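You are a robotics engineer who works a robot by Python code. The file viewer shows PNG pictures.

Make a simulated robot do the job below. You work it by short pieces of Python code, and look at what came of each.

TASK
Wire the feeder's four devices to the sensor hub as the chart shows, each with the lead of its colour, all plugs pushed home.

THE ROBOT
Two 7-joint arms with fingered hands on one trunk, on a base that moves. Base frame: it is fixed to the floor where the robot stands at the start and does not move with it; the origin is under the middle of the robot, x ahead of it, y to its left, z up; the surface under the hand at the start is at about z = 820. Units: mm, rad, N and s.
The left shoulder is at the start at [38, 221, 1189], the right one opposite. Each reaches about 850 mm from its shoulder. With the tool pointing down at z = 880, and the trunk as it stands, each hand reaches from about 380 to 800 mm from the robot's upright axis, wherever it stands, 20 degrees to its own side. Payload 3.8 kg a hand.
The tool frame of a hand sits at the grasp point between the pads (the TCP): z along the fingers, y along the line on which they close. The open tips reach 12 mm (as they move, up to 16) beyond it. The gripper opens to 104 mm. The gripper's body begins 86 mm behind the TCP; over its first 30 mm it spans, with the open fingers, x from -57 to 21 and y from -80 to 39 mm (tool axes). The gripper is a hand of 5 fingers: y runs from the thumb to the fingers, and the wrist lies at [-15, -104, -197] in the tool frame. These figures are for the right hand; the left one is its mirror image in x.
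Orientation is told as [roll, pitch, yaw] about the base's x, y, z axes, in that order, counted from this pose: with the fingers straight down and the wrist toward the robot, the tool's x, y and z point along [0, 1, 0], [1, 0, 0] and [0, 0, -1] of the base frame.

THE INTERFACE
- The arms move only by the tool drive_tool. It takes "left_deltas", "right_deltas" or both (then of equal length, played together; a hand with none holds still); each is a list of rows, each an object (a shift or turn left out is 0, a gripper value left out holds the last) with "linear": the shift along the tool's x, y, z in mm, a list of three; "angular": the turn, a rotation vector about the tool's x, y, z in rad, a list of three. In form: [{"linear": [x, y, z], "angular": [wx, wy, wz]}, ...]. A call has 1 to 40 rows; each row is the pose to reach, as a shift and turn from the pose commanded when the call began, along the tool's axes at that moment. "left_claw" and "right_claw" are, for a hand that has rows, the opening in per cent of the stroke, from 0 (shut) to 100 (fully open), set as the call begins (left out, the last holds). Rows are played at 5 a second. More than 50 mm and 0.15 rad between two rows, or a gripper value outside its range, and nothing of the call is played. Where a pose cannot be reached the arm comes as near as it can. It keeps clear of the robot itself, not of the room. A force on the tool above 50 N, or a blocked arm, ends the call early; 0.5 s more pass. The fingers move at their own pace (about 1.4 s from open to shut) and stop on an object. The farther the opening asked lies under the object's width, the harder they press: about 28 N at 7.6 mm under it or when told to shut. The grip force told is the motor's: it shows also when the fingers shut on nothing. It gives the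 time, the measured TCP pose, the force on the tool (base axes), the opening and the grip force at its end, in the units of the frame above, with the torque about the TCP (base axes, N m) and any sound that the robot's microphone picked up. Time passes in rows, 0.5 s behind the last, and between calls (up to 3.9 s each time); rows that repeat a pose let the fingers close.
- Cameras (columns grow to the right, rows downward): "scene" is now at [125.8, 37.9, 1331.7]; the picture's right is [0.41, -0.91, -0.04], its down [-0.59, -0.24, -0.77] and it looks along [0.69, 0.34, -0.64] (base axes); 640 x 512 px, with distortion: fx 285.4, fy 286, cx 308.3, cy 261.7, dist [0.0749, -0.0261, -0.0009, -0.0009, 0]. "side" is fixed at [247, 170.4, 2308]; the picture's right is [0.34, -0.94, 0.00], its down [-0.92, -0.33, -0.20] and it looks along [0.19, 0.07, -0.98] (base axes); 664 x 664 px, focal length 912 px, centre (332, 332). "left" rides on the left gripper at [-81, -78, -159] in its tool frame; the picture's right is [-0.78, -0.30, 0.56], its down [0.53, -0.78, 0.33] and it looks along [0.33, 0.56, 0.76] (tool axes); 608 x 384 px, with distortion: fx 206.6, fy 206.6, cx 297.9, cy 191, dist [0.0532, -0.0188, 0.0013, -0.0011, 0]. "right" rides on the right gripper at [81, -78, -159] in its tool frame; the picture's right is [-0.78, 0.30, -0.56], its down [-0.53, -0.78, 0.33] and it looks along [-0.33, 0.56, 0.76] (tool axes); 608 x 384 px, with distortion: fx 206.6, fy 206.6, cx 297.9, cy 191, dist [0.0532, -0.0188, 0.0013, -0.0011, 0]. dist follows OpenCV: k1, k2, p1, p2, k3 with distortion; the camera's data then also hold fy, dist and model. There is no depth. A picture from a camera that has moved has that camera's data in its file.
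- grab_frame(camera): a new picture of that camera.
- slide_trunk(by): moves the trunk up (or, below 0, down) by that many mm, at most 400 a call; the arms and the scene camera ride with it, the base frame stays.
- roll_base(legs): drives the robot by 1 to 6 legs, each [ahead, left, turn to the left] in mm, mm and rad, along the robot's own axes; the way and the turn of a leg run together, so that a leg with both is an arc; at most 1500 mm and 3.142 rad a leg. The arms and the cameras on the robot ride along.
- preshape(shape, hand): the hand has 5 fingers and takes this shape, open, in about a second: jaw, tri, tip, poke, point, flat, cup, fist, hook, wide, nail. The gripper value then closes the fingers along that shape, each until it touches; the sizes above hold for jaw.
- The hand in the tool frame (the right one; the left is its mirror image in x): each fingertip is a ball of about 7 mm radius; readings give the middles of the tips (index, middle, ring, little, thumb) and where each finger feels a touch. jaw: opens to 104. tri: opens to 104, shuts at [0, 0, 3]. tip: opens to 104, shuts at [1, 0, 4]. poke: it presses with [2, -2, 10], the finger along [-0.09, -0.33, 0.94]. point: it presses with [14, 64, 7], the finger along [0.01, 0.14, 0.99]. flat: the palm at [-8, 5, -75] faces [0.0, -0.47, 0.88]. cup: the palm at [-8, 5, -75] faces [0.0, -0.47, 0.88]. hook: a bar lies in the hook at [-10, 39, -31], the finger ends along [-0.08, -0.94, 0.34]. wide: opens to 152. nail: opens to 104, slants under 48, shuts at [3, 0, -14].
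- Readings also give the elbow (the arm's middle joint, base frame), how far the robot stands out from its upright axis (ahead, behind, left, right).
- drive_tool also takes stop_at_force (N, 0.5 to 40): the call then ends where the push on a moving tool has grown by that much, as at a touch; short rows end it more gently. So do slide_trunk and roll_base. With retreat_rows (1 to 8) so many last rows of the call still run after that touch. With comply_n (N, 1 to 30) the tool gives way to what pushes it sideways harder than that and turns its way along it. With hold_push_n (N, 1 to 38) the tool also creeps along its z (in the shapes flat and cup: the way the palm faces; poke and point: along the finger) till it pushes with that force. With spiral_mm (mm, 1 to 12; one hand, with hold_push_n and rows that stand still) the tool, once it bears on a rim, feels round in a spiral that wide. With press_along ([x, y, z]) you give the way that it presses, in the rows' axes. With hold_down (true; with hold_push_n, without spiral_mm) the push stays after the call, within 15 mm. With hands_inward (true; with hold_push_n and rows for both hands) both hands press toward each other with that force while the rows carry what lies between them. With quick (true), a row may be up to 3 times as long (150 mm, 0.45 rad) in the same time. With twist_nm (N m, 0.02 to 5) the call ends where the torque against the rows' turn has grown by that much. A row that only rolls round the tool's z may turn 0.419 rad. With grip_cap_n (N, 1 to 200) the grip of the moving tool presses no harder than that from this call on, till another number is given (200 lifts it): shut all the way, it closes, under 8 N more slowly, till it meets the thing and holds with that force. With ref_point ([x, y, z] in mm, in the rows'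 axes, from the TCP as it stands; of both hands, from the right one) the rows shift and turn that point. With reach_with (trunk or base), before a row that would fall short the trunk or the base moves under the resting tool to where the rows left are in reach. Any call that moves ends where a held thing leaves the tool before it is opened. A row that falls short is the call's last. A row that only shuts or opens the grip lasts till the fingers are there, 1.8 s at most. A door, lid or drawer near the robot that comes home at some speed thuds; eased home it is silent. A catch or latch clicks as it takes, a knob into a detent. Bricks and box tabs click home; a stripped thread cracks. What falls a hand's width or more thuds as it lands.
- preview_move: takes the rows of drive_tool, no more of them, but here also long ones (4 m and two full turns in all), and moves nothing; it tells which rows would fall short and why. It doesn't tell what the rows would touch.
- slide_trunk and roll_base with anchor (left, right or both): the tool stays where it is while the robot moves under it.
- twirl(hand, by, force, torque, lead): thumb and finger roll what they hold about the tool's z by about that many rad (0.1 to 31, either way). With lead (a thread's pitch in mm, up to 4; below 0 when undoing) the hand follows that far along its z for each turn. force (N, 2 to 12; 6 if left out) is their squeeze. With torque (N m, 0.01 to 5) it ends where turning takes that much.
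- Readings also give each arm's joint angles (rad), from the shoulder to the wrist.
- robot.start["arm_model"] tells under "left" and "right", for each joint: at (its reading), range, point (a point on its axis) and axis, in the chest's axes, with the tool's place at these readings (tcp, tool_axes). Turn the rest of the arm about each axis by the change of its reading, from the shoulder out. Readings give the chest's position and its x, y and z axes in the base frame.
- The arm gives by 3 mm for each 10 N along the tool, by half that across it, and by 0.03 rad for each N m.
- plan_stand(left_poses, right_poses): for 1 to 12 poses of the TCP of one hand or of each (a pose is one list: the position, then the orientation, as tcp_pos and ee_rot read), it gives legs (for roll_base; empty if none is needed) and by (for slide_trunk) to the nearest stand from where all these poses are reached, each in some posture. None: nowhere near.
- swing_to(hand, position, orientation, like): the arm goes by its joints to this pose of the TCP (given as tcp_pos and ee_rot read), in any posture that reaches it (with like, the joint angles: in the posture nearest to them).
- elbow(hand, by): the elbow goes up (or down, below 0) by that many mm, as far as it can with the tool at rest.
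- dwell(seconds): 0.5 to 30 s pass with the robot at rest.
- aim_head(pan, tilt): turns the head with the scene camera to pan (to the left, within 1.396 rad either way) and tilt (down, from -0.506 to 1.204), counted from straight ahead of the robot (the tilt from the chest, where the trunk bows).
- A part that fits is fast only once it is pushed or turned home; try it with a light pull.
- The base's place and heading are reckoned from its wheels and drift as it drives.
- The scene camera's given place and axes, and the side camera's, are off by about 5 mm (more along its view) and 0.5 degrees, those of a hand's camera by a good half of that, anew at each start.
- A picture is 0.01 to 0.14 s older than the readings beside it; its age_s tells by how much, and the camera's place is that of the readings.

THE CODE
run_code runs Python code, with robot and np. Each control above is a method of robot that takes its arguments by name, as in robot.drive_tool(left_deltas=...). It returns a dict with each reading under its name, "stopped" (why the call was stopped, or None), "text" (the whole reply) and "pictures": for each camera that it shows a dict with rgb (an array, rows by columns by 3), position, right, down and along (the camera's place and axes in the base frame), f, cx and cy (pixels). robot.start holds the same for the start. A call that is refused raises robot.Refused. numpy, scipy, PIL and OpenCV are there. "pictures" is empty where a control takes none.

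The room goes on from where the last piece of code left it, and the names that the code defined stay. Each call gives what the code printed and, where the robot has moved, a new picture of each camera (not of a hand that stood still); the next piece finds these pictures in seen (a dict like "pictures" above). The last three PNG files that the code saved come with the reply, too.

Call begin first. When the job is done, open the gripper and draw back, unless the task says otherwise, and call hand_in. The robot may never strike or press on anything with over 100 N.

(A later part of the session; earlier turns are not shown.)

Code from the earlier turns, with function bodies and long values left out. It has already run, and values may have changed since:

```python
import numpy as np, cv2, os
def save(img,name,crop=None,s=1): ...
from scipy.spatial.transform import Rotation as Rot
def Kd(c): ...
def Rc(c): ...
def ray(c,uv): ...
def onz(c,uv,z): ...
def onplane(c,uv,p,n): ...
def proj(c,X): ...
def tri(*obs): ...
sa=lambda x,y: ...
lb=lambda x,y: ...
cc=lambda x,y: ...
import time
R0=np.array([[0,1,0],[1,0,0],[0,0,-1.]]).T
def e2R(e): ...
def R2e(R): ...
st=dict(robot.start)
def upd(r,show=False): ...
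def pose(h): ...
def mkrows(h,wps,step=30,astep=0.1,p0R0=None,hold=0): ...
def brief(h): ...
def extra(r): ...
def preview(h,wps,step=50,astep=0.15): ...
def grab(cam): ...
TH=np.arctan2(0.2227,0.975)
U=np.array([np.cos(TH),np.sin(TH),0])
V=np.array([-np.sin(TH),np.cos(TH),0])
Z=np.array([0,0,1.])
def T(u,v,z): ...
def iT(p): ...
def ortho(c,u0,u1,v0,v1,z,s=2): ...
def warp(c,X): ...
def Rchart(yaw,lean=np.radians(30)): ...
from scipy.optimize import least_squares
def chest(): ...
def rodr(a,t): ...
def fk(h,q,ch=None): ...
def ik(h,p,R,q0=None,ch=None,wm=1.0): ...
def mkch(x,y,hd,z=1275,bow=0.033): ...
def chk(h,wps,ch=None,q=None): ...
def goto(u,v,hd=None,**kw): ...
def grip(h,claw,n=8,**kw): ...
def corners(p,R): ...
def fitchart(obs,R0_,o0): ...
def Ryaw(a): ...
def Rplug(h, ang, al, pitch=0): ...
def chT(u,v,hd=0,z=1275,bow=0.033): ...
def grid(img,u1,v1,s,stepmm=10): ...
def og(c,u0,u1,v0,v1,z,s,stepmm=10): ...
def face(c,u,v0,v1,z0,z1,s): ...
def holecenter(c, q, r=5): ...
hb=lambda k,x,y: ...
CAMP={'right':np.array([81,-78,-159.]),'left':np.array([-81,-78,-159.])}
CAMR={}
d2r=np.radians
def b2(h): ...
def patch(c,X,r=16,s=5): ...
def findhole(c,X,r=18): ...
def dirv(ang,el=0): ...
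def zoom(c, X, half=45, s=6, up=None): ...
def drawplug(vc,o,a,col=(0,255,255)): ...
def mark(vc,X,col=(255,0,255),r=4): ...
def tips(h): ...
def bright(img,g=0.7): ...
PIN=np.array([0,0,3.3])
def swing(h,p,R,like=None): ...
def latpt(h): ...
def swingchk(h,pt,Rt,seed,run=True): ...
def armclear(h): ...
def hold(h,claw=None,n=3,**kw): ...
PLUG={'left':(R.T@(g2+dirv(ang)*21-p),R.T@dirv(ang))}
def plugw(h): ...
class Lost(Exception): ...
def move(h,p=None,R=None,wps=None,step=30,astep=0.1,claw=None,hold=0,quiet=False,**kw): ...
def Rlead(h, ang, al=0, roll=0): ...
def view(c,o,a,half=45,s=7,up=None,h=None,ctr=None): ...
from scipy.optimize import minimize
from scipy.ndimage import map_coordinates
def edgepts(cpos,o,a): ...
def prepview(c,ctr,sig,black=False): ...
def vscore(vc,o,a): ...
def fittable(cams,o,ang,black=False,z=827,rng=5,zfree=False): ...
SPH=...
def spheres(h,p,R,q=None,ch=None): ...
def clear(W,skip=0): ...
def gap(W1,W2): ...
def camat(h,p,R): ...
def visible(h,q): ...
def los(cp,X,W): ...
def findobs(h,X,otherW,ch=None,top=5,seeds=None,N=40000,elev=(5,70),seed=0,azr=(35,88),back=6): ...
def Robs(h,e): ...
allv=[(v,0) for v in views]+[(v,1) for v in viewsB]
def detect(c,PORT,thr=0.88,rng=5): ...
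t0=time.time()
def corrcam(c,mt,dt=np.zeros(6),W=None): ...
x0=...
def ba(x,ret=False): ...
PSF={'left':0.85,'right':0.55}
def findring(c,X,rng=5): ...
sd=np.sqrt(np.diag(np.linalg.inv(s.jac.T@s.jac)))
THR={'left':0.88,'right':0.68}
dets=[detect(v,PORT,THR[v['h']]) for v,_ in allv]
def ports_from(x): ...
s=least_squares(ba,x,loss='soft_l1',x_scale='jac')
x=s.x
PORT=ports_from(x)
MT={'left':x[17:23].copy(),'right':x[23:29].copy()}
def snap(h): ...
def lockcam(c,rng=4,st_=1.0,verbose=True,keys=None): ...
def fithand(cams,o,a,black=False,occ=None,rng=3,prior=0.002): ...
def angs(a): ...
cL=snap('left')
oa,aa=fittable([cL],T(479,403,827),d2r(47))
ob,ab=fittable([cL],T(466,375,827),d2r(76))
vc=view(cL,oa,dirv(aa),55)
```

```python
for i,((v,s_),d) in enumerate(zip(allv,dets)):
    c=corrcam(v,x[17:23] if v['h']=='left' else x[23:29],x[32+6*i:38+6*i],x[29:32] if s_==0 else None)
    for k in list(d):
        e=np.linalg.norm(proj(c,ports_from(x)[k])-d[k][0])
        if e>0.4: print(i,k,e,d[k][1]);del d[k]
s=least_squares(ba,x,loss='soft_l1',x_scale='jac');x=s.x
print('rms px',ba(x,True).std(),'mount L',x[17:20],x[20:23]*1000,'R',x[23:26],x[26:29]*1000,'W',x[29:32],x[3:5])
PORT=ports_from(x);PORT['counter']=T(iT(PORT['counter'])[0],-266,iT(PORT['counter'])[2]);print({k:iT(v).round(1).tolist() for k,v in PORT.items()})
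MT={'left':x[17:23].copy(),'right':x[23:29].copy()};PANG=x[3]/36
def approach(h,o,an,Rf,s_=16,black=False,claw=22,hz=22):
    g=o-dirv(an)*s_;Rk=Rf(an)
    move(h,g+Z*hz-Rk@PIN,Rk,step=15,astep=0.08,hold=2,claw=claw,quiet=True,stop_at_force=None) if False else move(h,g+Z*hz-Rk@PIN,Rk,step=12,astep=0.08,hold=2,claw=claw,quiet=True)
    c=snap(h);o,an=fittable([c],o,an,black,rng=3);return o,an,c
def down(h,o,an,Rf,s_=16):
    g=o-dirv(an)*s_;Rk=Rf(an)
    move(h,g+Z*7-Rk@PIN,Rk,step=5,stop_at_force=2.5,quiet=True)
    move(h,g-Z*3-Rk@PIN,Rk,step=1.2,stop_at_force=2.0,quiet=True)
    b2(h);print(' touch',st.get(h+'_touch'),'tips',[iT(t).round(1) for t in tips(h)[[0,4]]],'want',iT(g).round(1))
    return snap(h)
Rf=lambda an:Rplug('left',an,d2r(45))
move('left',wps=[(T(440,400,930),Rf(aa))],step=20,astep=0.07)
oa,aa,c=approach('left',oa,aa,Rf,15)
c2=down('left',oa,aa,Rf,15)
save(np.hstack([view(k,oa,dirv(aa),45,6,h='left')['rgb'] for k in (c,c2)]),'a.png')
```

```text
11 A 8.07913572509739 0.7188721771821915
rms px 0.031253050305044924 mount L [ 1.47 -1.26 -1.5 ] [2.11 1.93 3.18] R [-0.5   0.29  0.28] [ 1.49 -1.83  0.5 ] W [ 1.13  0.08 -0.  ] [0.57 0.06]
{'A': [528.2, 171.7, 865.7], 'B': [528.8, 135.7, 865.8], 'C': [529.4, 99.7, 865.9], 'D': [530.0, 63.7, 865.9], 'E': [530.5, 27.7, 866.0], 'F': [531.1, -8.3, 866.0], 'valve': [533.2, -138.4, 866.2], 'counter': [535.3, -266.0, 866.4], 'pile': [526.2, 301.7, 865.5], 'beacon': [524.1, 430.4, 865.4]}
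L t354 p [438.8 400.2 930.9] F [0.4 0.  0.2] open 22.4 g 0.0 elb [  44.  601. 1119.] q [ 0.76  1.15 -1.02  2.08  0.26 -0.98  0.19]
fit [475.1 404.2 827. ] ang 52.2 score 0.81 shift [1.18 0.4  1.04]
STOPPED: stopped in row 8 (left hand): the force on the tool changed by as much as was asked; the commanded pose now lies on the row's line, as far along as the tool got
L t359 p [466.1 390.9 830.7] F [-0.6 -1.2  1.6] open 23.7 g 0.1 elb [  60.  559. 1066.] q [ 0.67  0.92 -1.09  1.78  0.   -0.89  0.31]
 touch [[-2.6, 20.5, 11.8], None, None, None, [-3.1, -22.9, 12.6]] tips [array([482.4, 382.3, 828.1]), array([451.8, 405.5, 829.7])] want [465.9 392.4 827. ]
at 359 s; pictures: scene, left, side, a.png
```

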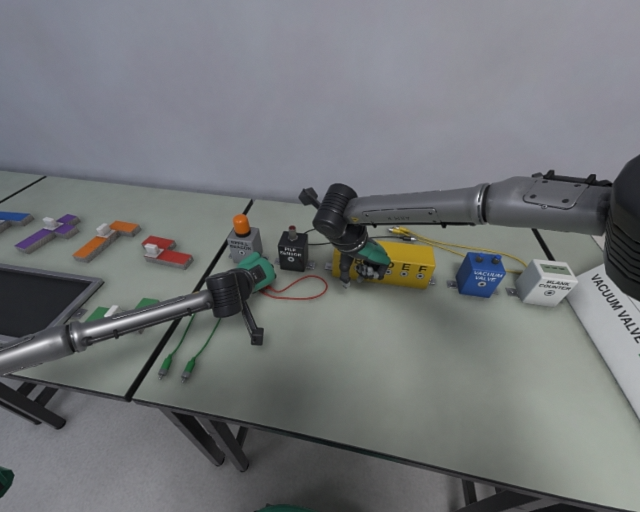

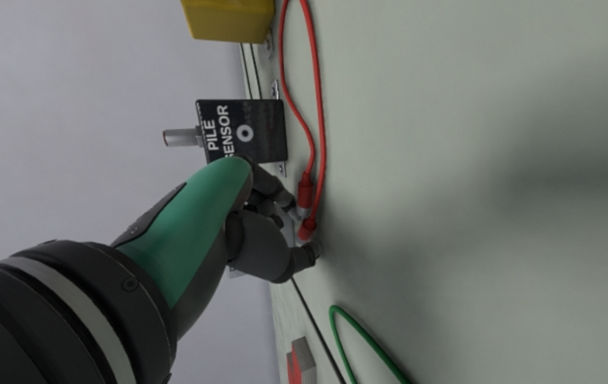

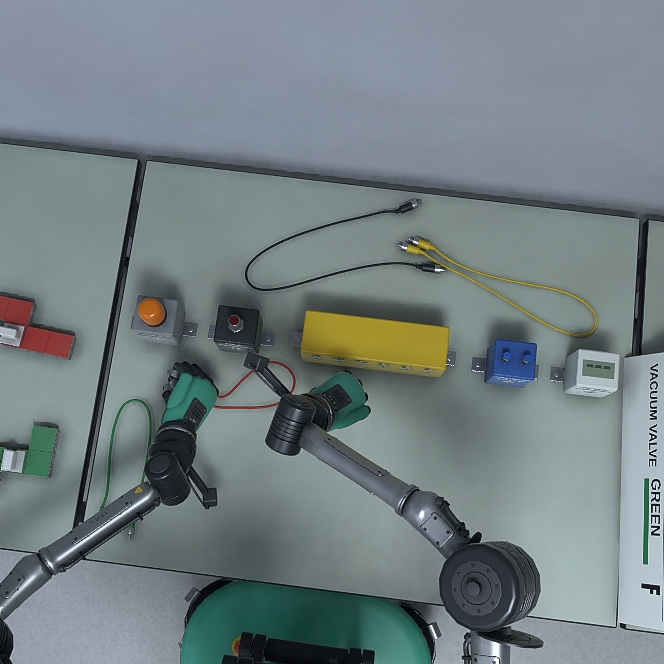

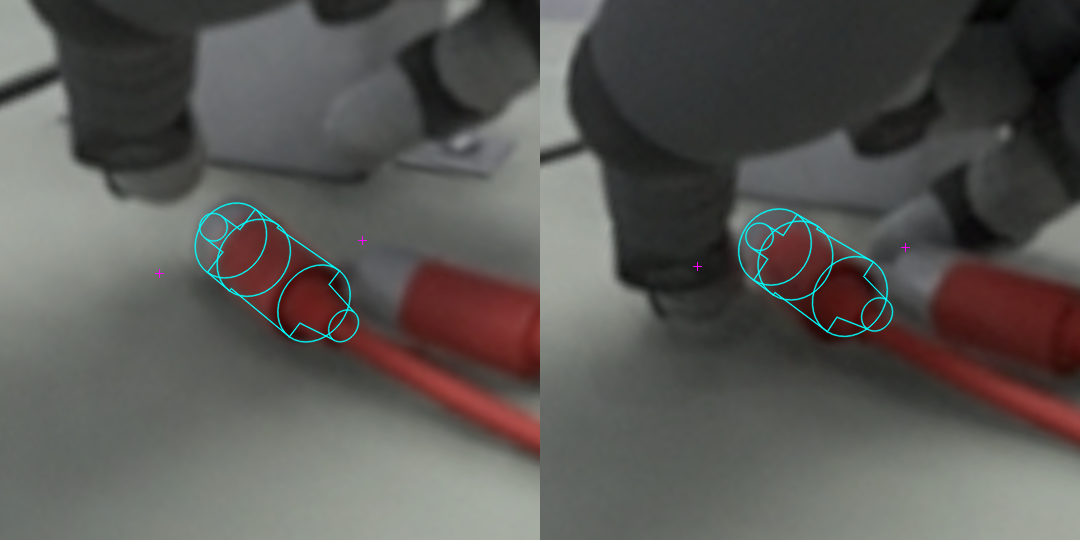

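```python
def obspose(h,k,rel,e):
    R=Robs(h,e);return PORT[k]+T(*rel)-R@CAMP[h],R
Rp=Rplug('left',PANG,d2r(45));WL=spheres('left',PORT['pile']-U*27-Rp@PIN,Rp)
for rel,e in [((-75,-65,180),(-38,3,0)),((-85,-65,175),(-35,0,0)),((-95,-70,170),(-30,-5,0))]:
    p,R=obspose('right','pile',rel,e);W=spheres('right',p,R)
    print(iT(p).round(),clear(W),gap(W,WL),proj(camat('right',p,R),[PORT['pile'],PORT['pile']-U*45]).round().tolist(),[round(los(p+R@CAMP['right'],PORT['pile']-U*k,WL),1) for k in (0,8,14,20)],ik('right',p,R)[1:])
```

```text
[456. 130. 883.] (32, 'hub') 63 [[-2.0, 165.0], [-7.0, 246.0]] [np.float64(0.9), np.float64(-2.5), np.float64(-4.3), np.float64(-4.5)] (np.float64(0.000795845843635157), np.float64(5.723678522673562e-06), np.float64(0.5003460051343837))
[459. 126. 882.] (30, 'hub') 59 [[-8.0, 152.0], [-22.0, 234.0]] [np.float64(-2.3), np.float64(-3.9), np.float64(-3.4), np.float64(-3.4)] (np.float64(0.0007659030185214102), np.float64(5.820227231846734e-06), np.float64(0.512566481797995))
[470. 116. 884.] (23, 'hub') 58 [[-22.0, 144.0], [-52.0, 225.0]] [np.float64(-1.1), np.float64(-1.2), np.float64(-4.6), np.float64(-7.8)] (np.float64(0.0007803728056623032), np.float64(6.204721386171035e-06), np.float64(0.5395839408058682))
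at 359 s; pictures: none, as the robot has not moved
```

```python
def findobs2(h,X,WL,N=30000,top=4,ch=None,yaw=(-75,10),xmin=45):
    rng=np.random.default_rng(1);sg=1 if h=='right' else -1;res=[]
    E=np.c_[rng.uniform(*yaw,N),rng.uniform(-15,30,N),rng.uniform(-20,25,N)].round()
    REL=np.c_[rng.uniform(-110,-25,N),sg*rng.uniform(-200,-20,N),rng.uniform(110,240,N)].round()
    RR=Rot.from_euler('xyz',np.c_[sg*d2r(E[:,2]),d2r(E[:,1]),TH+sg*d2r(E[:,0])]).as_matrix()@R0
    for rel,e,R in zip(REL,E,RR):
        cp=X+T(*rel);Y=(np.array([X,X-U*35])-cp)@(R@CAMR[h])
        if Y[:,2].min()<30:continue
        qs=Y[:,:2]/Y[:,2:]*206.6*1.04+[298,191]
        if not all(visible(h,q) for q in qs) or (qs[:,0].min()<xmin if h=='right' else qs[:,0].max()>596-xmin):continue
        l=min(los(cp,X-U*k,WL) for k in (0,8,16))
        if l<1:continue
        p=cp-R@CAMP[h];W=spheres(h,p,R)
        if clear(W)[0]<22 or gap(W,WL)<35 or p[2]<885:continue
        res.append((Y[0,2]*0.6+np.linalg.norm(rel)*0.4-3*min(l,6)+rel[0]*0.25,p,R,e,rel,qs[0],l))
    res.sort(key=lambda r:r[0]);out=[]
    for sc,p,R,e,rel,q,l in res[:30]:
        qq,ep,er,mg=ik(h,p,R,None,ch)
        if ep<1 and mg>0.3:
            print(round(sc),e,rel,iT(p).round(),q.round(),'los %.1f mg %.2f'%(l,mg),clear(spheres(h,p,R,qq,ch)));out.append((rel,e))
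            if len(out)>=top:break
    return out
ob=findobs2('right',PORT['pile'],WL)
```

```text
128 [-30.  27. -12.] [-26. -53. 182.] [450. 148. 889.] [75. 86.] los 9.1 mg 0.34 (23, 'hub')
139 [-30.  29.  -3.] [-56. -98. 194.] [420. 130. 887.] [48. 59.] los 8.5 mg 0.62 (49, 'table')
141 [-72.  28.  -7.] [-46. -55. 188.] [385. 216. 886.] [ 67. 146.] los 3.2 mg 0.36 (49, 'table')
141 [-35.  21. -10.] [-36. -31. 195.] [446. 170. 900.] [109. 121.] los 6.0 mg 0.31 (31, 'hub')
at 359 s; pictures: none, as the robot has not moved
```

```python
OBS=((-56,-95,192),(-33,29,-3))
move('right',*obspose('right','pile',*OBS),step=20,astep=0.08)
def grasp(h,o,an,cap=6):
    r=hold(h,0,5,grip_cap_n=cap);p,R=pose(h);a=dirv(an)
    al_=R.T@a;ol=R.T@(o-p);m=(np.array(st[h+'_fingertips'][0])+st[h+'_fingertips'][4])/2
    s_=(ol-m)@al_;al_[1]=0;al_/=np.linalg.norm(al_);n_=R.T@Z
    PLUG[h]=(m+al_*s_-n_*1.0,al_);print('grasp s=%.1f'%s_,'open',st[h+'_opening'],'g',st[h+'_gripper_force'],st.get(h+'_touch'));
def tcpfor(h,o,R): return o-R@PLUG[h][0]
def alignR(h,R,a_want):
    a=R@PLUG[h][1];v=np.cross(a,a_want);s_=np.linalg.norm(v)
    return R if s_<1e-9 else rodr(v,np.arctan2(s_,a@a_want))@R
def measure(h,k,black=False,name='a.png',rng=3,other=True):
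    oh='right' if h=='left' else 'left'
    cs=[snap(h)]+([snap(oh)] if other else []);cs=[lockcam(c) for c in cs]
    o,a=plugw(h);o,a=fithand(cs,o,a,black,rng=rng)
    p,R=pose(h);PLUG[h]=(R.T@(o-p),R.T@a)
    tip=o+a*7.5;n_=dirv(PANG);d=tip-PORT[k];e1=np.cross(Z,n_)
    err=np.array([d@n_+2.5,d@e1,d[2]])
    print('TIP rel port (along,left,up)',err.round(2),'axis',(angs(a)-[np.degrees(PANG),0]).round(1),'inhand',PLUG[h][0].round(1),'open',st[h+'_opening'],'g',st[h+'_gripper_force'])
    ims=[]
    for c in cs:
        vc=view(c,o,a,40,7,ctr=o-a*5);mark(vc,PORT[k]);ims.append(vc['rgb'])
    save(np.hstack(ims),name);return err,o,a,cs
grasp('left',oa,aa)
p,R=pose('left')
move('left',p+Z*25,None,step=8,quiet=True)
Rp=alignR('left',Rplug('left',PANG,d2r(45)),dirv(PANG))
move('left',wps=[(tcpfor('left',PORT['pile']-U*45+Z*12,Rp),Rp),(tcpfor('left',PORT['pile']-U*25+Z*12,Rp),Rp)],step=15,astep=0.08,hold=1)
err,o,a,cs=measure('left','pile')
```

```text
R t360 p [415.9 134.8 884.7] F [ 0.5 -0.8 -0.5] open 22.4 g 0.1 elb [ 234. -123. 1220.] q [ 1.67  0.18 -1.97  1.24 -1.56  1.26 -1.51]
grasp s=14.7 open 12.4 g 2.9 [[-0.7, 9.2, 5.9], None, None, None, [0.0, -7.4, 2.6]]
L t367 p [485.1 300.4 882.4] F [-0.5  0.1  0.1] open 12.4 g 3.0 elb [ 111.  577. 1165.] q [ 1.35  1.02 -1.75  1.67  1.71 -0.21 -1.42]
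left lock ABCDE [-0.   0.1 -0.1] [0.1 0.1 0. ] res 0.03
right lock ABDp [-0.   0.7 -0.1] [-0.8 -0.1  0.5] res 0.11
fithand shift [-0.69 -0.66 -0.46 -0.3   2.04] scores [np.float64(0.73), np.float64(0.39)]
TIP rel port (along,left,up) [-15.32  -0.55  15.03] axis [-0.8  5.6] inhand [ 9.4 -0.1 13. ] open 12.4 g 3.0
at 367 s; pictures: scene, right, left, side, a.png
```

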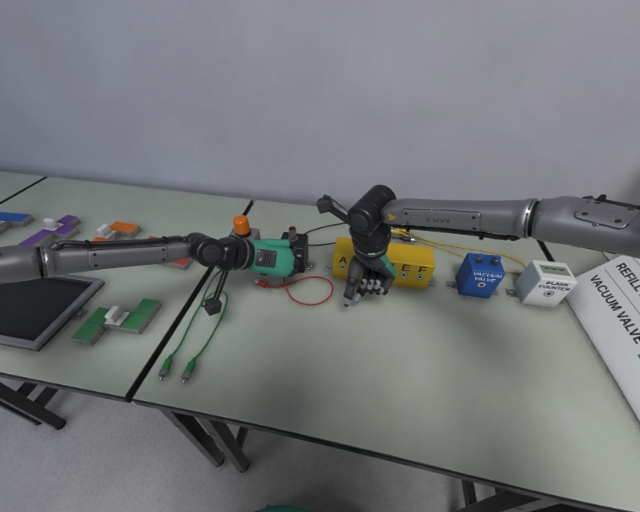

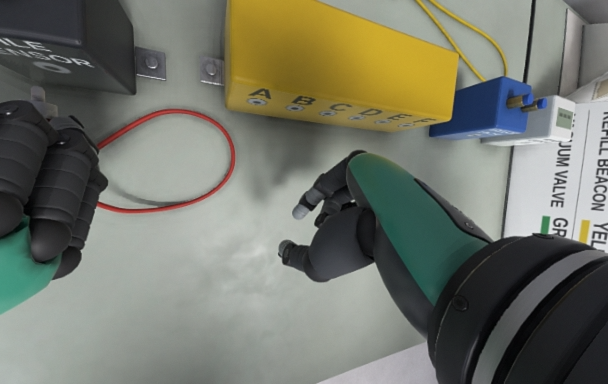

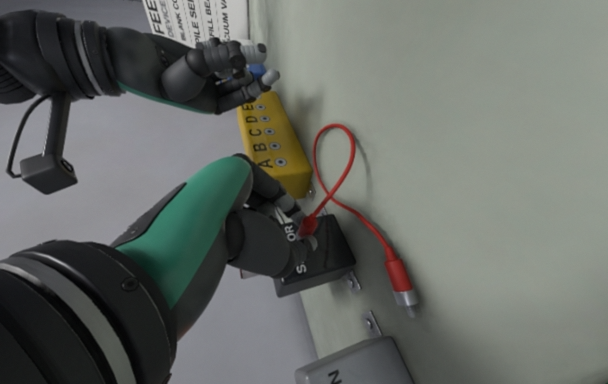

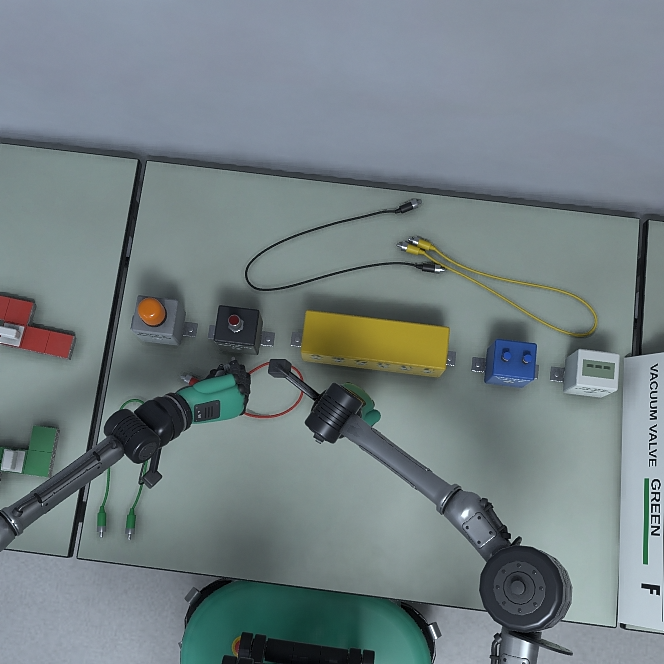

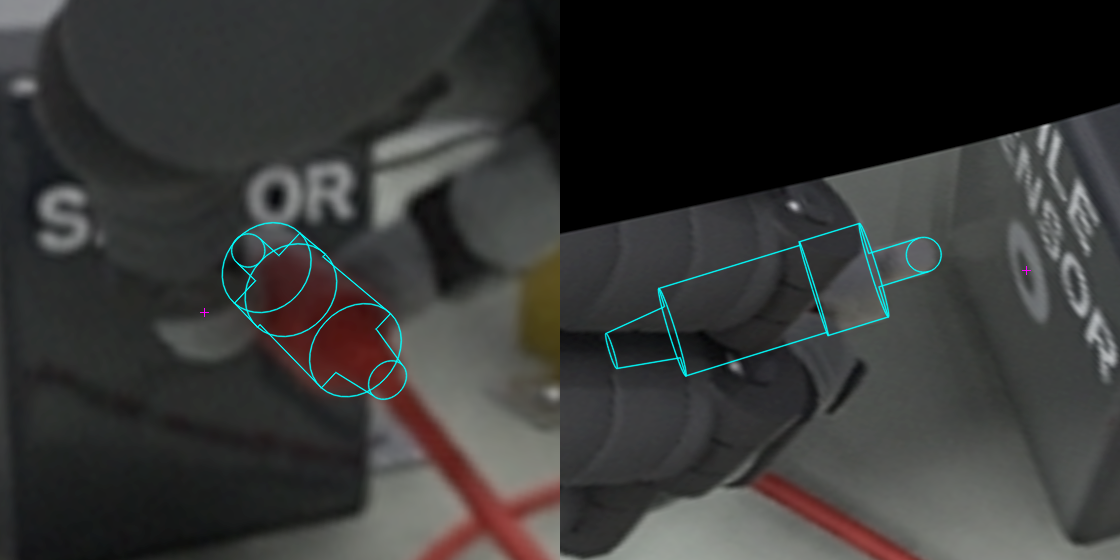

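```python
vc=zoom(cs[0],o-a*18,25,14);I=np.log(vc['rgb'].astype(float)+8);chroma=np.clip((I[...,0]-(I[...,1]+I[...,2])/2)/1.2,0,1)
im1=bright(vc['rgb'],0.55);vc['rgb']=(np.dstack([chroma]*3)*255).astype(np.uint8);drawplug(vc,o,a)
v2=zoom(cs[1],o,25,14);v2['rgb']=bright(v2['rgb'],0.6)
save(np.hstack([im1,vc['rgb'],v2['rgb']]),'a.png',None,0.72)
```

```text
at 367 s; pictures: a.png
```

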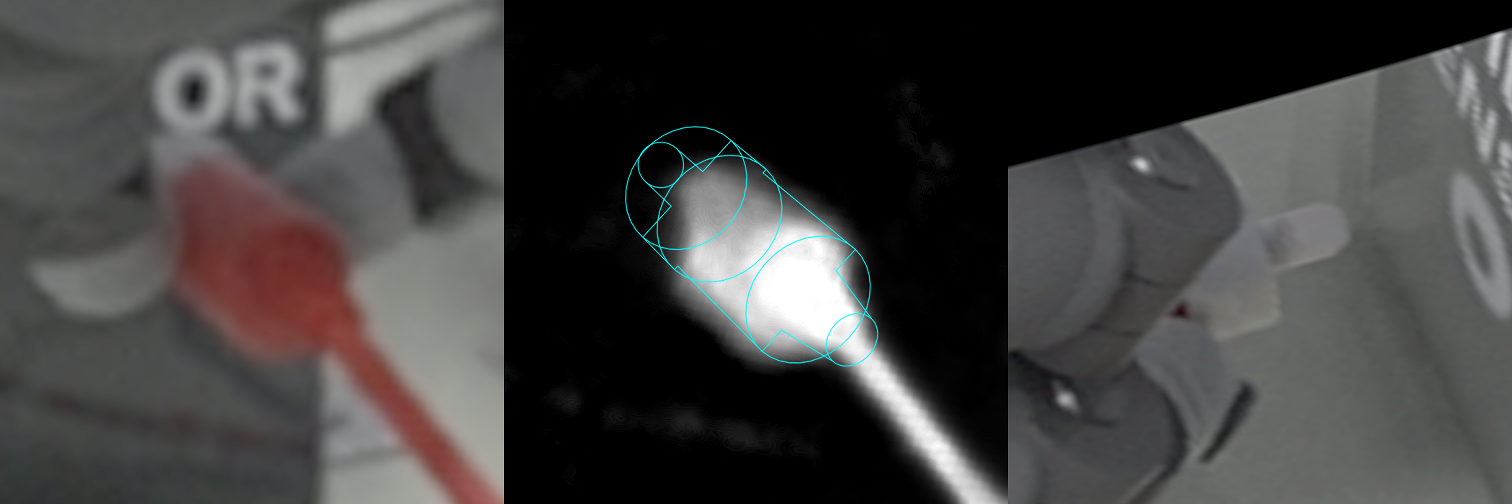

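```python
def chromaimg(rgb,col):
    I=rgb.astype(np.float32);R_,G_,B_=I[...,0],I[...,1],I[...,2]
    return dict(red=R_-(G_+B_)/2,green=G_-(R_+B_)/2,yellow=(R_+G_)/2-B_,black=-(R_+G_+B_)/3)[col]
def silpts(cpos,o,a,mode,ythumb):
    w_=o-a*15-cpos;w_/=np.linalg.norm(w_);e1=np.cross(a,w_);e1/=np.linalg.norm(e1)
    if e1@ythumb<0:e1=-e1          # e1 points to the thumb's side
    e2=np.cross(a,e1)
    if e2@w_>0:e2=-e2
    e3=np.cross(e1,w_);e3*=np.sign(e3@a);L_=[]
    rear=a@w_>0;c_=abs(a@w_);s_=np.sqrt(1-c_*c_)
    def arc(s0,r,sg,ts,k,out):
        for t in ts:
            nn=np.sin(t)*e1*c_+np.cos(t)*e3*out
            L_.append((o+a*s0+r*(np.sin(t)*e1+sg*np.cos(t)*e2),nn,k))
    if mode=='own':
        for s0 in np.linspace(-28,-11,7):L_.append((o+a*s0-e1*6.5,-e1,'c'))
        for s0 in np.linspace(-28,-21,4):L_.append((o+a*s0+e1*6.5,e1,'c'))
        arc(-29.7,6.3,-1,[-1.3,-1.05,-0.8,0.8,1.05,1.3],'c',-1)
        arc(-9,6.5,1,[-1.2,-0.9,-0.6,-0.3],'c',1)
        for sg in(1,-1):L_.append((o-a*38.5+sg*e1*2.6,sg*e1,'c'))
    if mode in('pin','all'):
        for s0 in np.linspace(2.5 if not rear else max(2.5,7*c_/s_+1),7.5,4):
            for sg in(1,-1):L_.append((o+a*s0+sg*e1*2.5,sg*e1,'m'))
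        for t in np.linspace(-1.1,1.1,5):
            nn=np.sin(t)*e1+np.cos(t)*e3;L_.append((o+a*7.5+2.5*nn,nn,'m'))
        arc(0,7,1 if rear else -1,[-1.1,-0.8,0.8,1.1],'m',1)
        for s0 in(-1.5,-3.5,-5.5):
            for sg in((1,-1) if mode=='all' else (-1,)):L_.append((o+a*s0+sg*e1*7,sg*e1,'m'))
    if mode=='all':
        arc(-9,6.8,1,np.linspace(-1.1,1.1,7),'c',1)
        for s0 in np.linspace(-28,-11,6):
            for sg in(1,-1):L_.append((o+a*s0+sg*e1*6.5,sg*e1,'c'))
    return np.array([l[0] for l in L_]),np.array([l[1] for l in L_]),np.array([l[2]=='c' for l in L_])
def icp(cams,modes,o,a,col,ythumb,sp=(2.5,1.5,1.5,0.12,0.12),ranges=(3,2,1.2,1.0),clicks=()):
    e1=np.cross(Z,a);e1/=np.linalg.norm(e1);e2=np.cross(a,e1);ctr=o-a*15
    def pose_(x):
        a2=a+(x[3]*e1+x[4]*e2);a2=a2/np.linalg.norm(a2);return ctr+x[0]*a+x[1]*e1+x[2]*e2+a2*15,a2
    vs=[]
    for c in cams:
        vc=zoom(c,ctr,45,6);vc['R']=Rc(vc);vc['C']=cv2.GaussianBlur(chromaimg(vc['rgb'],col),(0,0),1.5);vc['I']=cv2.GaussianBlur(vc['rgb'].astype(np.float32),(0,0),1.5);vs.append(vc)
    def pr(vc,X):
        Y=(X-vc['position'])@vc['R'];return Y[:,:2]/Y[:,2:]*vc['f']+vc['cx']
    x=np.zeros(5)
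    for rg in ranges:
        tg=[]
        for vc,m in zip(vs,modes):
            P_,N_,K=silpts(vc['position'],*pose_(x),m,ythumb);q=pr(vc,P_);nn=pr(vc,P_+0.01*N_)-q;nn/=np.linalg.norm(nn,axis=1)[:,None]
            ts=np.arange(-rg*6,rg*6+.1,0.5);Q=q[:,None]+ts[None,:,None]*nn[:,None]
            sm=lambda im,d:map_coordinates(im,[Q[...,1]+d*nn[:,None,1],Q[...,0]+d*nn[:,None,0]],order=1)
            gc=sm(vc['C'],-2)-sm(vc['C'],2);gm=np.sqrt(sum((sm(vc['I'][...,i],-2)-sm(vc['I'][...,i],2))**2 for i in range(3)))
            G=np.where(K[:,None],gc,gm);Gw=G*np.exp(-0.5*(ts/(rg*6*0.9))**2);j=Gw.argmax(1);gv=G[np.arange(len(j)),j]
            wt=np.clip(gv/np.where(K,8,12),0,1)*((j>0)&(j<len(ts)-1))
            tg.append((q+ts[j][:,None]*nn,nn,wt))
        def f(x):
            r=[x/np.array(sp)]
            for vc,m,(t_,nn,wt) in zip(vs,modes,tg):
                P_=silpts(vc['position'],*pose_(x),m,ythumb)[0];r.append(((pr(vc,P_)-t_)*nn).sum(1)/6/0.35*wt)
            for c,X3,s0 in clicks:
                o2,a2=pose_(x);oo,dd=c['position'],X3-c['position'];dd=dd/np.linalg.norm(dd);v_=o2+a2*s0-oo;r.append((v_-dd*(v_@dd))/0.12)
            return np.concatenate(r)
        s=least_squares(f,x,loss='cauchy',x_scale=[1,1,1,.05,.05]);x=s.x
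    cov=np.linalg.inv(s.jac.T@s.jac+np.diag(1/np.array(sp)**2)*0.5);Jt=np.array([[0,1,0,22,0],[0,0,1,0,22]])
    print('icp shift',x[:3],np.degrees(x[3:]).round(1),'tip sd(v,z)',np.sqrt(np.diag(Jt@cov@Jt.T)),'med res %.2f'%(np.median(np.abs(s.fun[5:]))*0.35))
    return pose_(x)
def report(h,k,o,a,cs,name='a.png',half=28,s=10):
    p,R=pose(h);PLUG[h]=(R.T@(o-p),R.T@a)
    n_=dirv(PANG);d=o+a*7.5-PORT[k];err=np.array([d@n_+2.5,d@np.cross(Z,n_),d[2]])
    print('TIP rel port (along,left,up)',err.round(2),'axis',(angs(a)-[np.degrees(PANG),0]).round(1),'inhand',PLUG[h][0].round(1),'open',st[h+'_opening'],'g',st[h+'_gripper_force'])
    ims=[]
    for c in cs:
        vc=zoom(c,o-a*(15 if c['h']==h else 0),half,s);vc['rgb']=bright(vc['rgb'],0.62);drawplug(vc,o,a);mark(vc,PORT[k]);ims.append(vc['rgb'])
    save(np.hstack(ims),name);return err
yth=-pose('left')[1][:,1]
o2,a2=icp(cs,['own','pin'],o,a,'red',yth)
err=report('left','pile',o2,a2,cs)
```

```text
icp shift [-0.51  0.75  0.21] [-1.2 -2.5] tip sd(v,z) [0.23 0.37] med res 0.16
TIP rel port (along,left,up) [-15.77  -0.27  14.19] axis [-2.   3.1] inhand [ 8.7 -0.6 13. ] open 12.4 g 3.0
at 367 s; pictures: a.png
```

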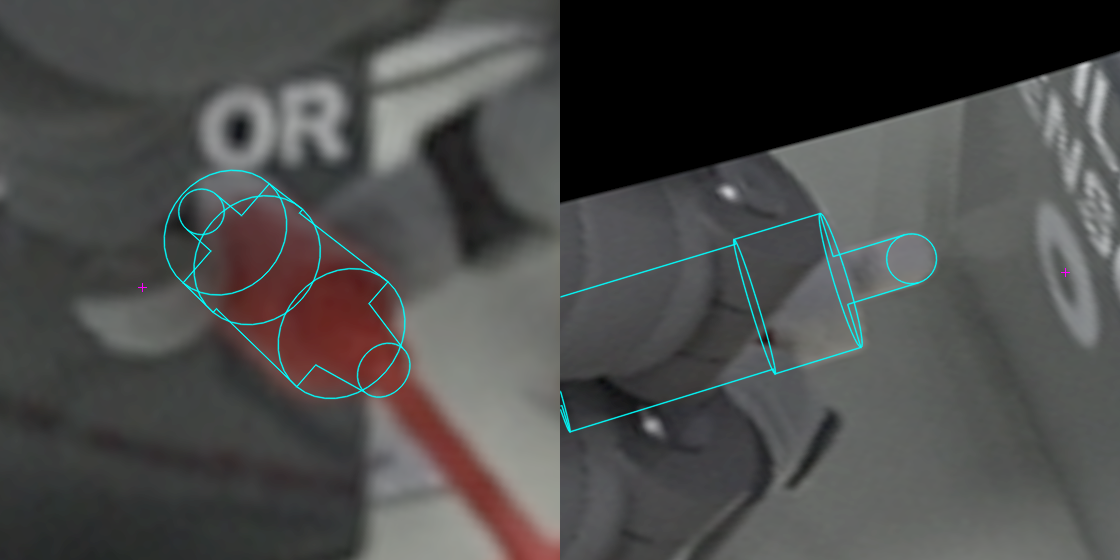

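```python
def bring(h,k,gap_=3.0,dv=0,dz=0,rot=True,**kw):
    p,R=pose(h);n_=dirv(PANG);R2=alignR(h,R,n_) if rot else R
    a=R2@PLUG[h][1];tipc=PORT[k]-n_*(gap_+2.5)+np.cross(Z,n_)*dv+Z*dz
    return move(h,tcpfor(h,tipc-a*7.5,R2),R2,step=6,astep=0.04,hold=1,quiet=True,**kw)
def measure(h,k,col,modes=('own','pin'),name='a.png',**kw):
    oh='right' if h=='left' else 'left'
    cs=[snap(h)]+([snap(oh)] if len(modes)>1 else []);cs=[lockcam(c,keys=[kk for kk in PORT if kk not in USED]) for c in cs]
    o,a=icp(cs,modes,*plugw(h),col,-pose(h)[1][:,1],**kw)
    return report(h,k,o,a,cs,name),cs
USED=set()
bring('left','pile',3)
err,cs=measure('left','pile','red')
```

```text
left lock ABCDE [0.  0.2 0.1] [ 0.1 -0.1 -0.3] res 0.07
right lock ABD [-0.   0.6  0.2] [ 0.2  0.  -0.5] res 0.08
icp shift [-0.58  0.45 -0.19] [ 0.4 -0.6] tip sd(v,z) [0.22 0.35] med res 0.09
TIP rel port (along,left,up) [-2.32  1.74 -1.04] axis [ 0.7 -0.5] inhand [ 8.  -1.1 12.9] open 12.5 g 3.6
at 368 s; pictures: scene, left, side, a.png
```

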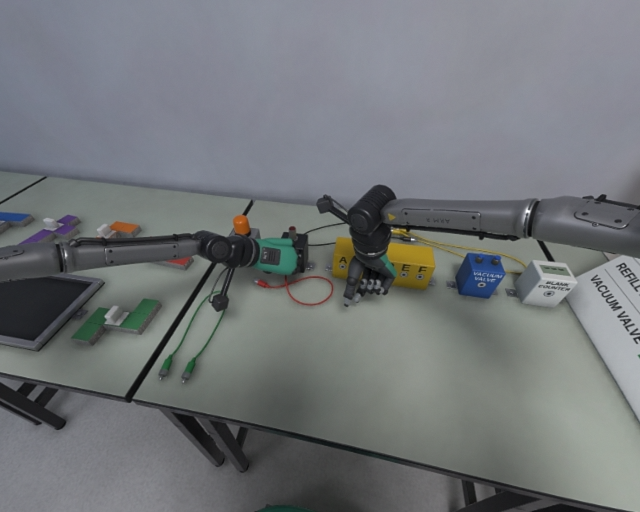

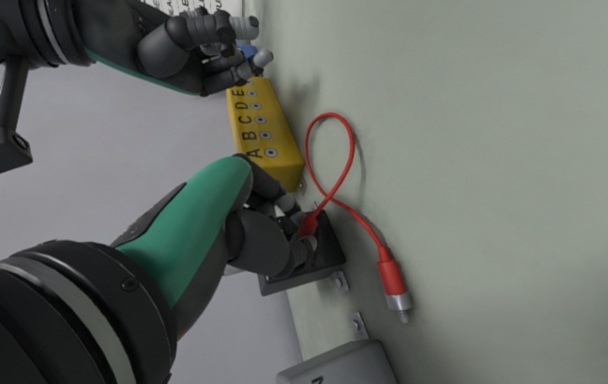

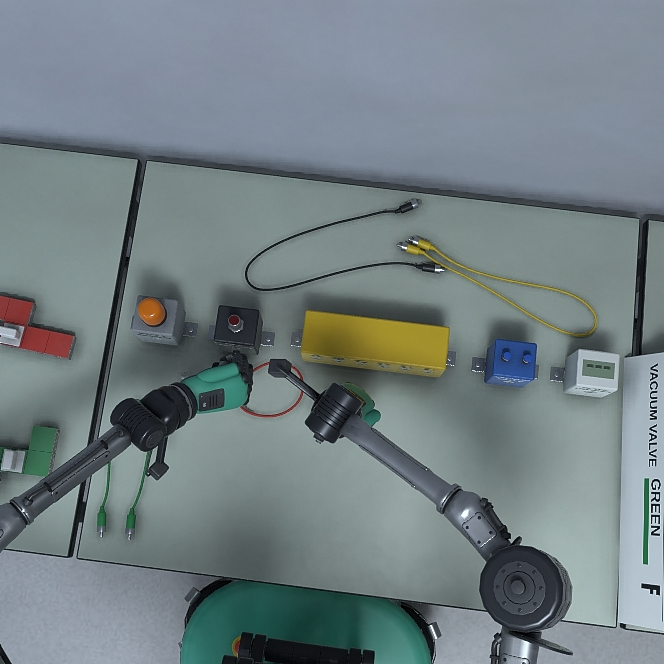

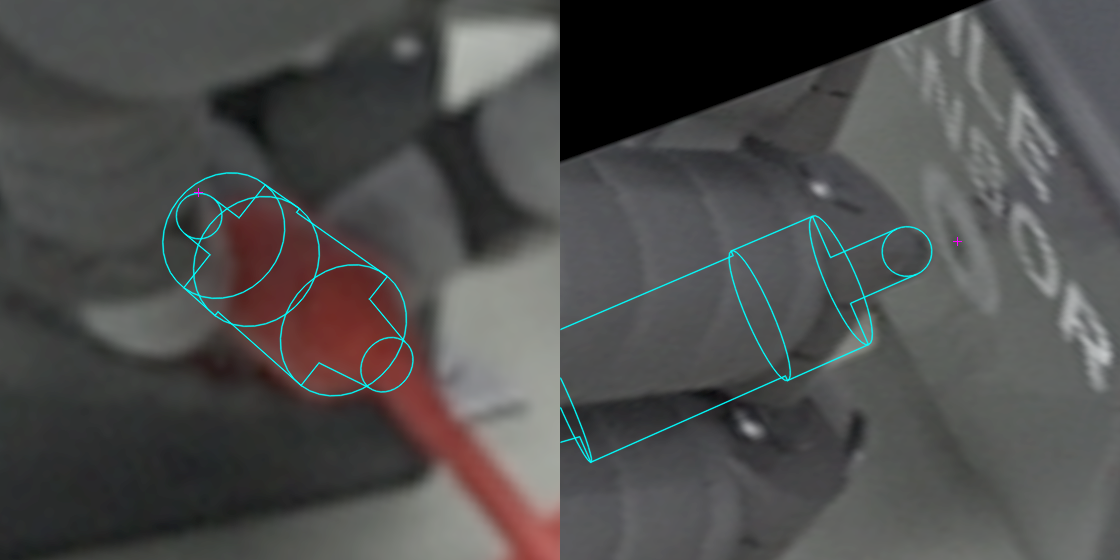

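```python
cs_near=cs
# first (unoccluded) fit in the left camera's frame
print('first fit err',iT(o2+a2*7.5-PORT['pile']))
def tocam(c,o,a): R=Rc(c);return R.T@(o-c['position']),R.T@a
def fromcam(c,oa_): R=Rc(c);return c['position']+R@oa_[0],R@oa_[1]
def tiperr(k,o,a):
    n_=dirv(PANG);d=o+a*7.5-PORT[k];return np.array([d@n_+2.5,d@np.cross(Z,n_),d[2]]),(angs(a)-[np.degrees(PANG),0])
print([k for k in dir() if k.startswith('cs')])
```

```text
first fit err [-18.26  -0.56  14.19]
['cs', 'cs_near']
at 368 s; pictures: none, as the robot has not moved
```

```python
def nudge(h,d,n=1,hold_=0,**kw):
    R=pose(h)[1];d=np.array(d,float);n_=dirv(PANG);w_=d[0]*n_+d[1]*np.cross(Z,n_)+d[2]*Z
    rows=[dict(linear=(R.T@w_*(i+1)/n).tolist()) for i in range(n)];rows+=[rows[-1]]*hold_
    r=upd(robot.drive_tool(**{h+'_deltas':rows},**kw))
    for l in r['text'].split('\n'):
        if 'heard' in l or 'out of reach' in l: print('  !',l)
    F=st[h+'_mean force'] if (h+'_mean force') in r else st[h+'_wrist_force']
    print('  t%.0f'%st['clock'],'p',iT(st[h+'_tcp_pos']).round(1),'F',iT(F).round(1),'open',st[h+'_opening'],'g',st[h+'_gripper_force'],[None if t is None else t for t in (r.get(h+'_touch') or [])])
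    return r,iT(F)
nudge('left',(0,-1.6,0.9),1,2)
for i in range(6):
    r,F=nudge('left',(1.2,0,0),1,2)
    if F[0]<-1.5:break
```

```text
t369 p [498.2 300.5 871.1] F [-0.3  0.4 -0.1] open 12.6 g 2.9 [[-0.3, 6.8, 4.2], None, None, None, [-1.6, -6.6, 3.2]]
  t369 p [500.3 300.4 868.7] F [-0.2  0.  -0.5] open 12.6 g 3.1 [[-1.0, 7.7, 4.4], None, None, None, [-1.0, -6.9, 2.9]]
  t370 p [500.5 300.2 870.5] F [ 0.1 -0.3  0.1] open 12.6 g 3.0 [[-0.6, 6.4, 3.8], None, None, None, [-1.1, -6.4, 3.3]]
  t371 p [502.4 299.5 869.9] F [-0.2 -0.4  0. ] open 12.7 g 3.2 [[-0.1, 7.0, 4.1], None, None, None, [-2.4, -6.9, 3.0]]
  t372 p [503.2 301.4 869.2] F [-1.5 -0.4  0. ] open 11.0 g 3.3 [[-0.9, 5.6, 4.0], None, None, None, [-2.3, -8.3, 3.5]]
at 372 s; pictures: scene, left, side
```

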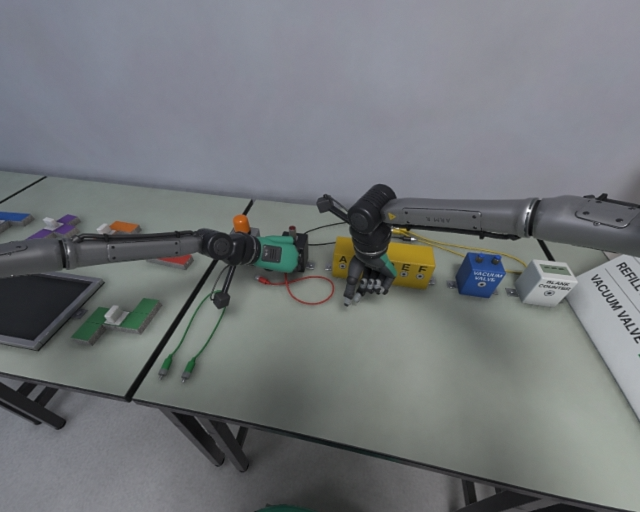

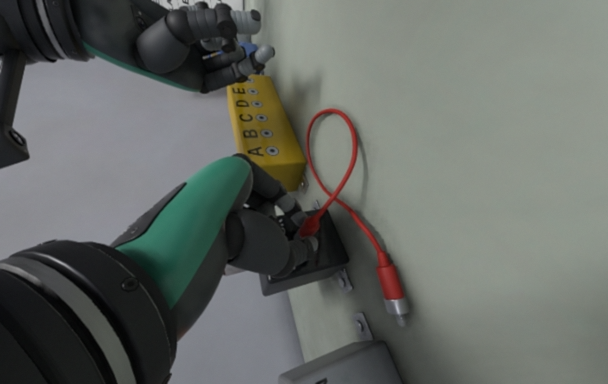

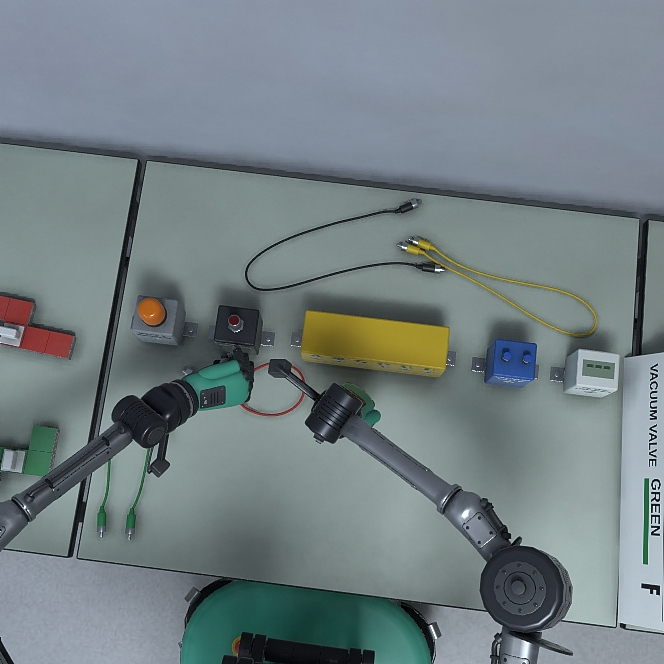

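```python
INC=tocam(cs_near[0],*fromcam(cs_near[0],tocam(cs_near[0],cs_near[0]['tp']+cs_near[0]['tR']@PLUG['left'][0],cs_near[0]['tR']@PLUG['left'][1])))
cl=lockcam(snap('left'));cr=lockcam(snap('right'))
o,a=fromcam(cl,INC);print('rigid',*tiperr('pile',o,a))
o,a=icp([cl],['own'],o,a,'red',-pose('left')[1][:,1],sp=(1.0,1.5,1.5,0.12,0.12));print('fit',*tiperr('pile',o,a))
ims=[]
for c in (cl,cr):
    vc=zoom(c,o-a*(15 if c['h']=='left' else 0),28,10);vc['rgb']=bright(vc['rgb'],0.62);drawplug(vc,o,a);mark(vc,PORT['pile']);ims.append(vc['rgb'])
save(np.hstack(ims),'a.png')
```

```text
left lock ABCDE [ 0.2  0.5 -0.2] [0.9 0.3 0. ] res 0.05
right lock ABD [-0.   0.5  0.2] [ 0.2  0.  -0.3] res 0.05
rigid [1.79 0.62 0.13] [ 0.73 -0.48]
icp shift [-0.48  0.99 -0.84] [-1.8  2.6] tip sd(v,z) [0.82 0.62] med res 0.12
fit [1.28 0.91 0.3 ] [-1.02  2.07]
at 372 s; pictures: a.png
```

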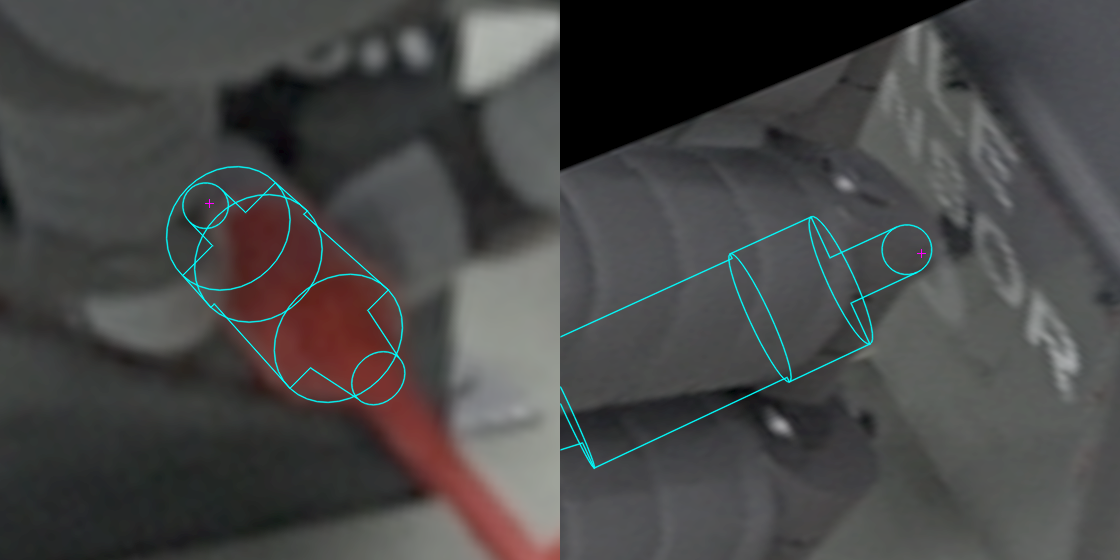

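```python
nudge('left',(0,-0.4,0),1,2,left_claw=0,grip_cap_n=20)
for i in range(5):
    r,F=nudge('left',(1.2,0,0),1,2)
    if F[0]<-7 or r['stopped']:break
def chkown(h,k,col,extra_cam=True):
    cl=lockcam(snap(h),keys=[kk for kk in PORT if kk not in USED],verbose=False)
    o,a=fromcam(cl,INC);print('rigid',*tiperr(k,o,a))
    o,a=icp([cl],['own'],o,a,col,-pose(h)[1][:,1],sp=(1.5,2,2,0.15,0.15),ranges=(4,3,2,1.2,1));print('fit',*tiperr(k,o,a))
    ims=[]
    for c in [cl]+([lockcam(snap('right' if h=='left' else 'left'),keys=[kk for kk in PORT if kk not in USED],verbose=False)] if extra_cam else []):
        vc=zoom(c,o-a*(15 if c['h']==h else 0),28,9);vc['rgb']=bright(vc['rgb'],0.62);drawplug(vc,o,a);mark(vc,PORT[k]);ims.append(vc['rgb'])
    save(np.hstack(ims),'a.png')
chkown('left','pile','red')
```

```text
t373 p [503.5 300.9 869.7] F [-1.1  0.3 -0.2] open 12.0 g 8.6 [[-1.0, 6.5, 3.6], None, None, None, [-1.9, -8.2, 3.8]]
  t374 p [505.3 299.4 869.9] F [-2.1  0.7  0.2] open 11.7 g 17.2 [[-3.5, 5.7, 4.0], None, None, None, [-1.5, -8.9, 3.5]]
  t375 p [504.3 298.7 870.4] F [-2.7 -0.7 -0. ] open 10.7 g 19.5 [[-1.0, 5.4, 4.1], None, None, None, [-2.3, -7.2, 2.9]]
  t376 p [505.7 298.8 869.2] F [-3.1 -1.6  0.6] open 10.6 g 19.9 [[-1.5, 5.4, 4.0], None, None, None, [-1.6, -7.0, 3.9]]
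  t376 p [507.  299.5 869.4] F [-5.2 -1.8  0.6] open 10.6 g 19.8 [[-0.7, 6.0, 4.3], None, None, None, [-2.4, -6.7, 2.5]]
  t377 p [507.4 299.4 869.5] F [-5.9 -1.5  0.5] open 10.6 g 19.7 [[-0.9, 5.8, 3.4], None, None, None, [-2.6, -7.1, 3.7]]
rigid [ 5.67 -0.9  -0.15] [ 0.56 -0.64]
icp shift [-5.49  1.65  0.45] [0.3 2.6] tip sd(v,z) [0.88 0.61] med res 0.05
fit [0.16 0.8  1.37] [0.82 1.93]
at 377 s; pictures: scene, left, side, a.png
```

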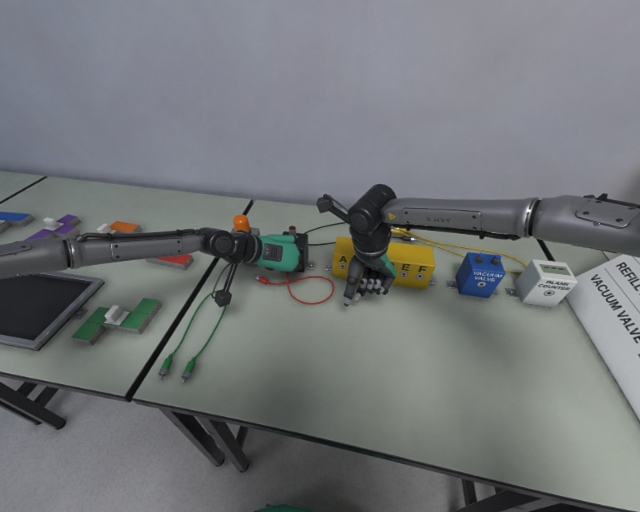

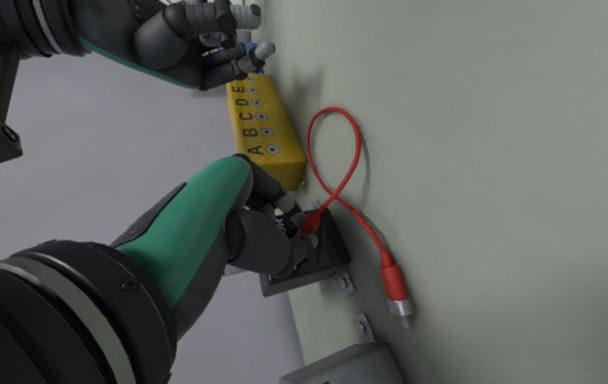

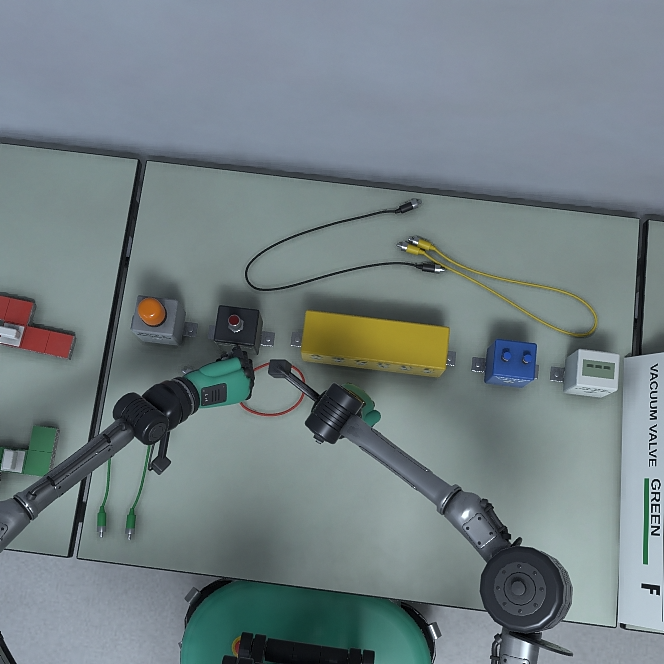

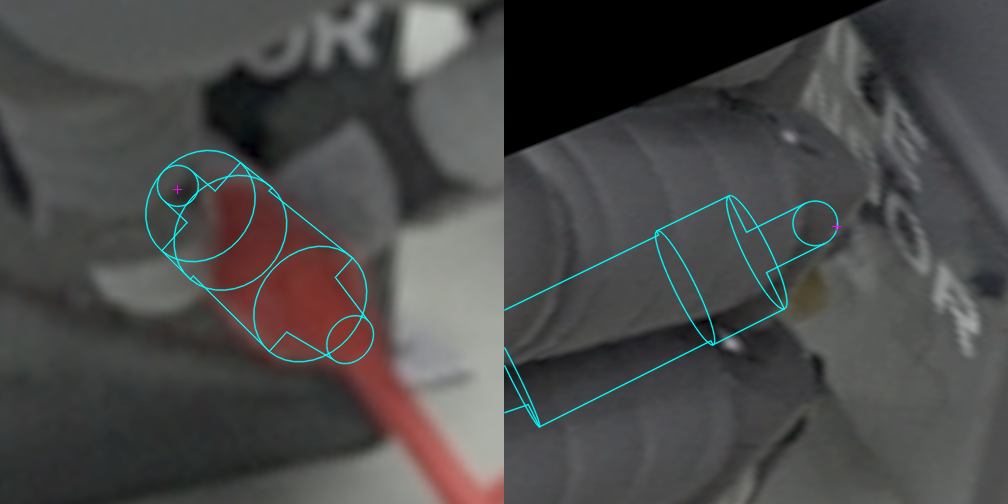

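```python
SPH[8:14]=[(-9,10,-40,10),(-11,30,-42,11),(-28,8,-45,10),(-31,27,-46,11),(-44,6,-50,10),(-49,23,-53,11)]
WL=spheres('left',*pose('left'))
ob=findobs('right',PORT['pile'],WL,top=8,elev=(3,38),azr=(55,88),N=60000,seeds=[st['right_joint angles'],[1.2,0.4,-1,1.3,0.8,-1.2,0.5]])
```

```text
0 candidates
at 377 s; pictures: none, as the robot has not moved
```

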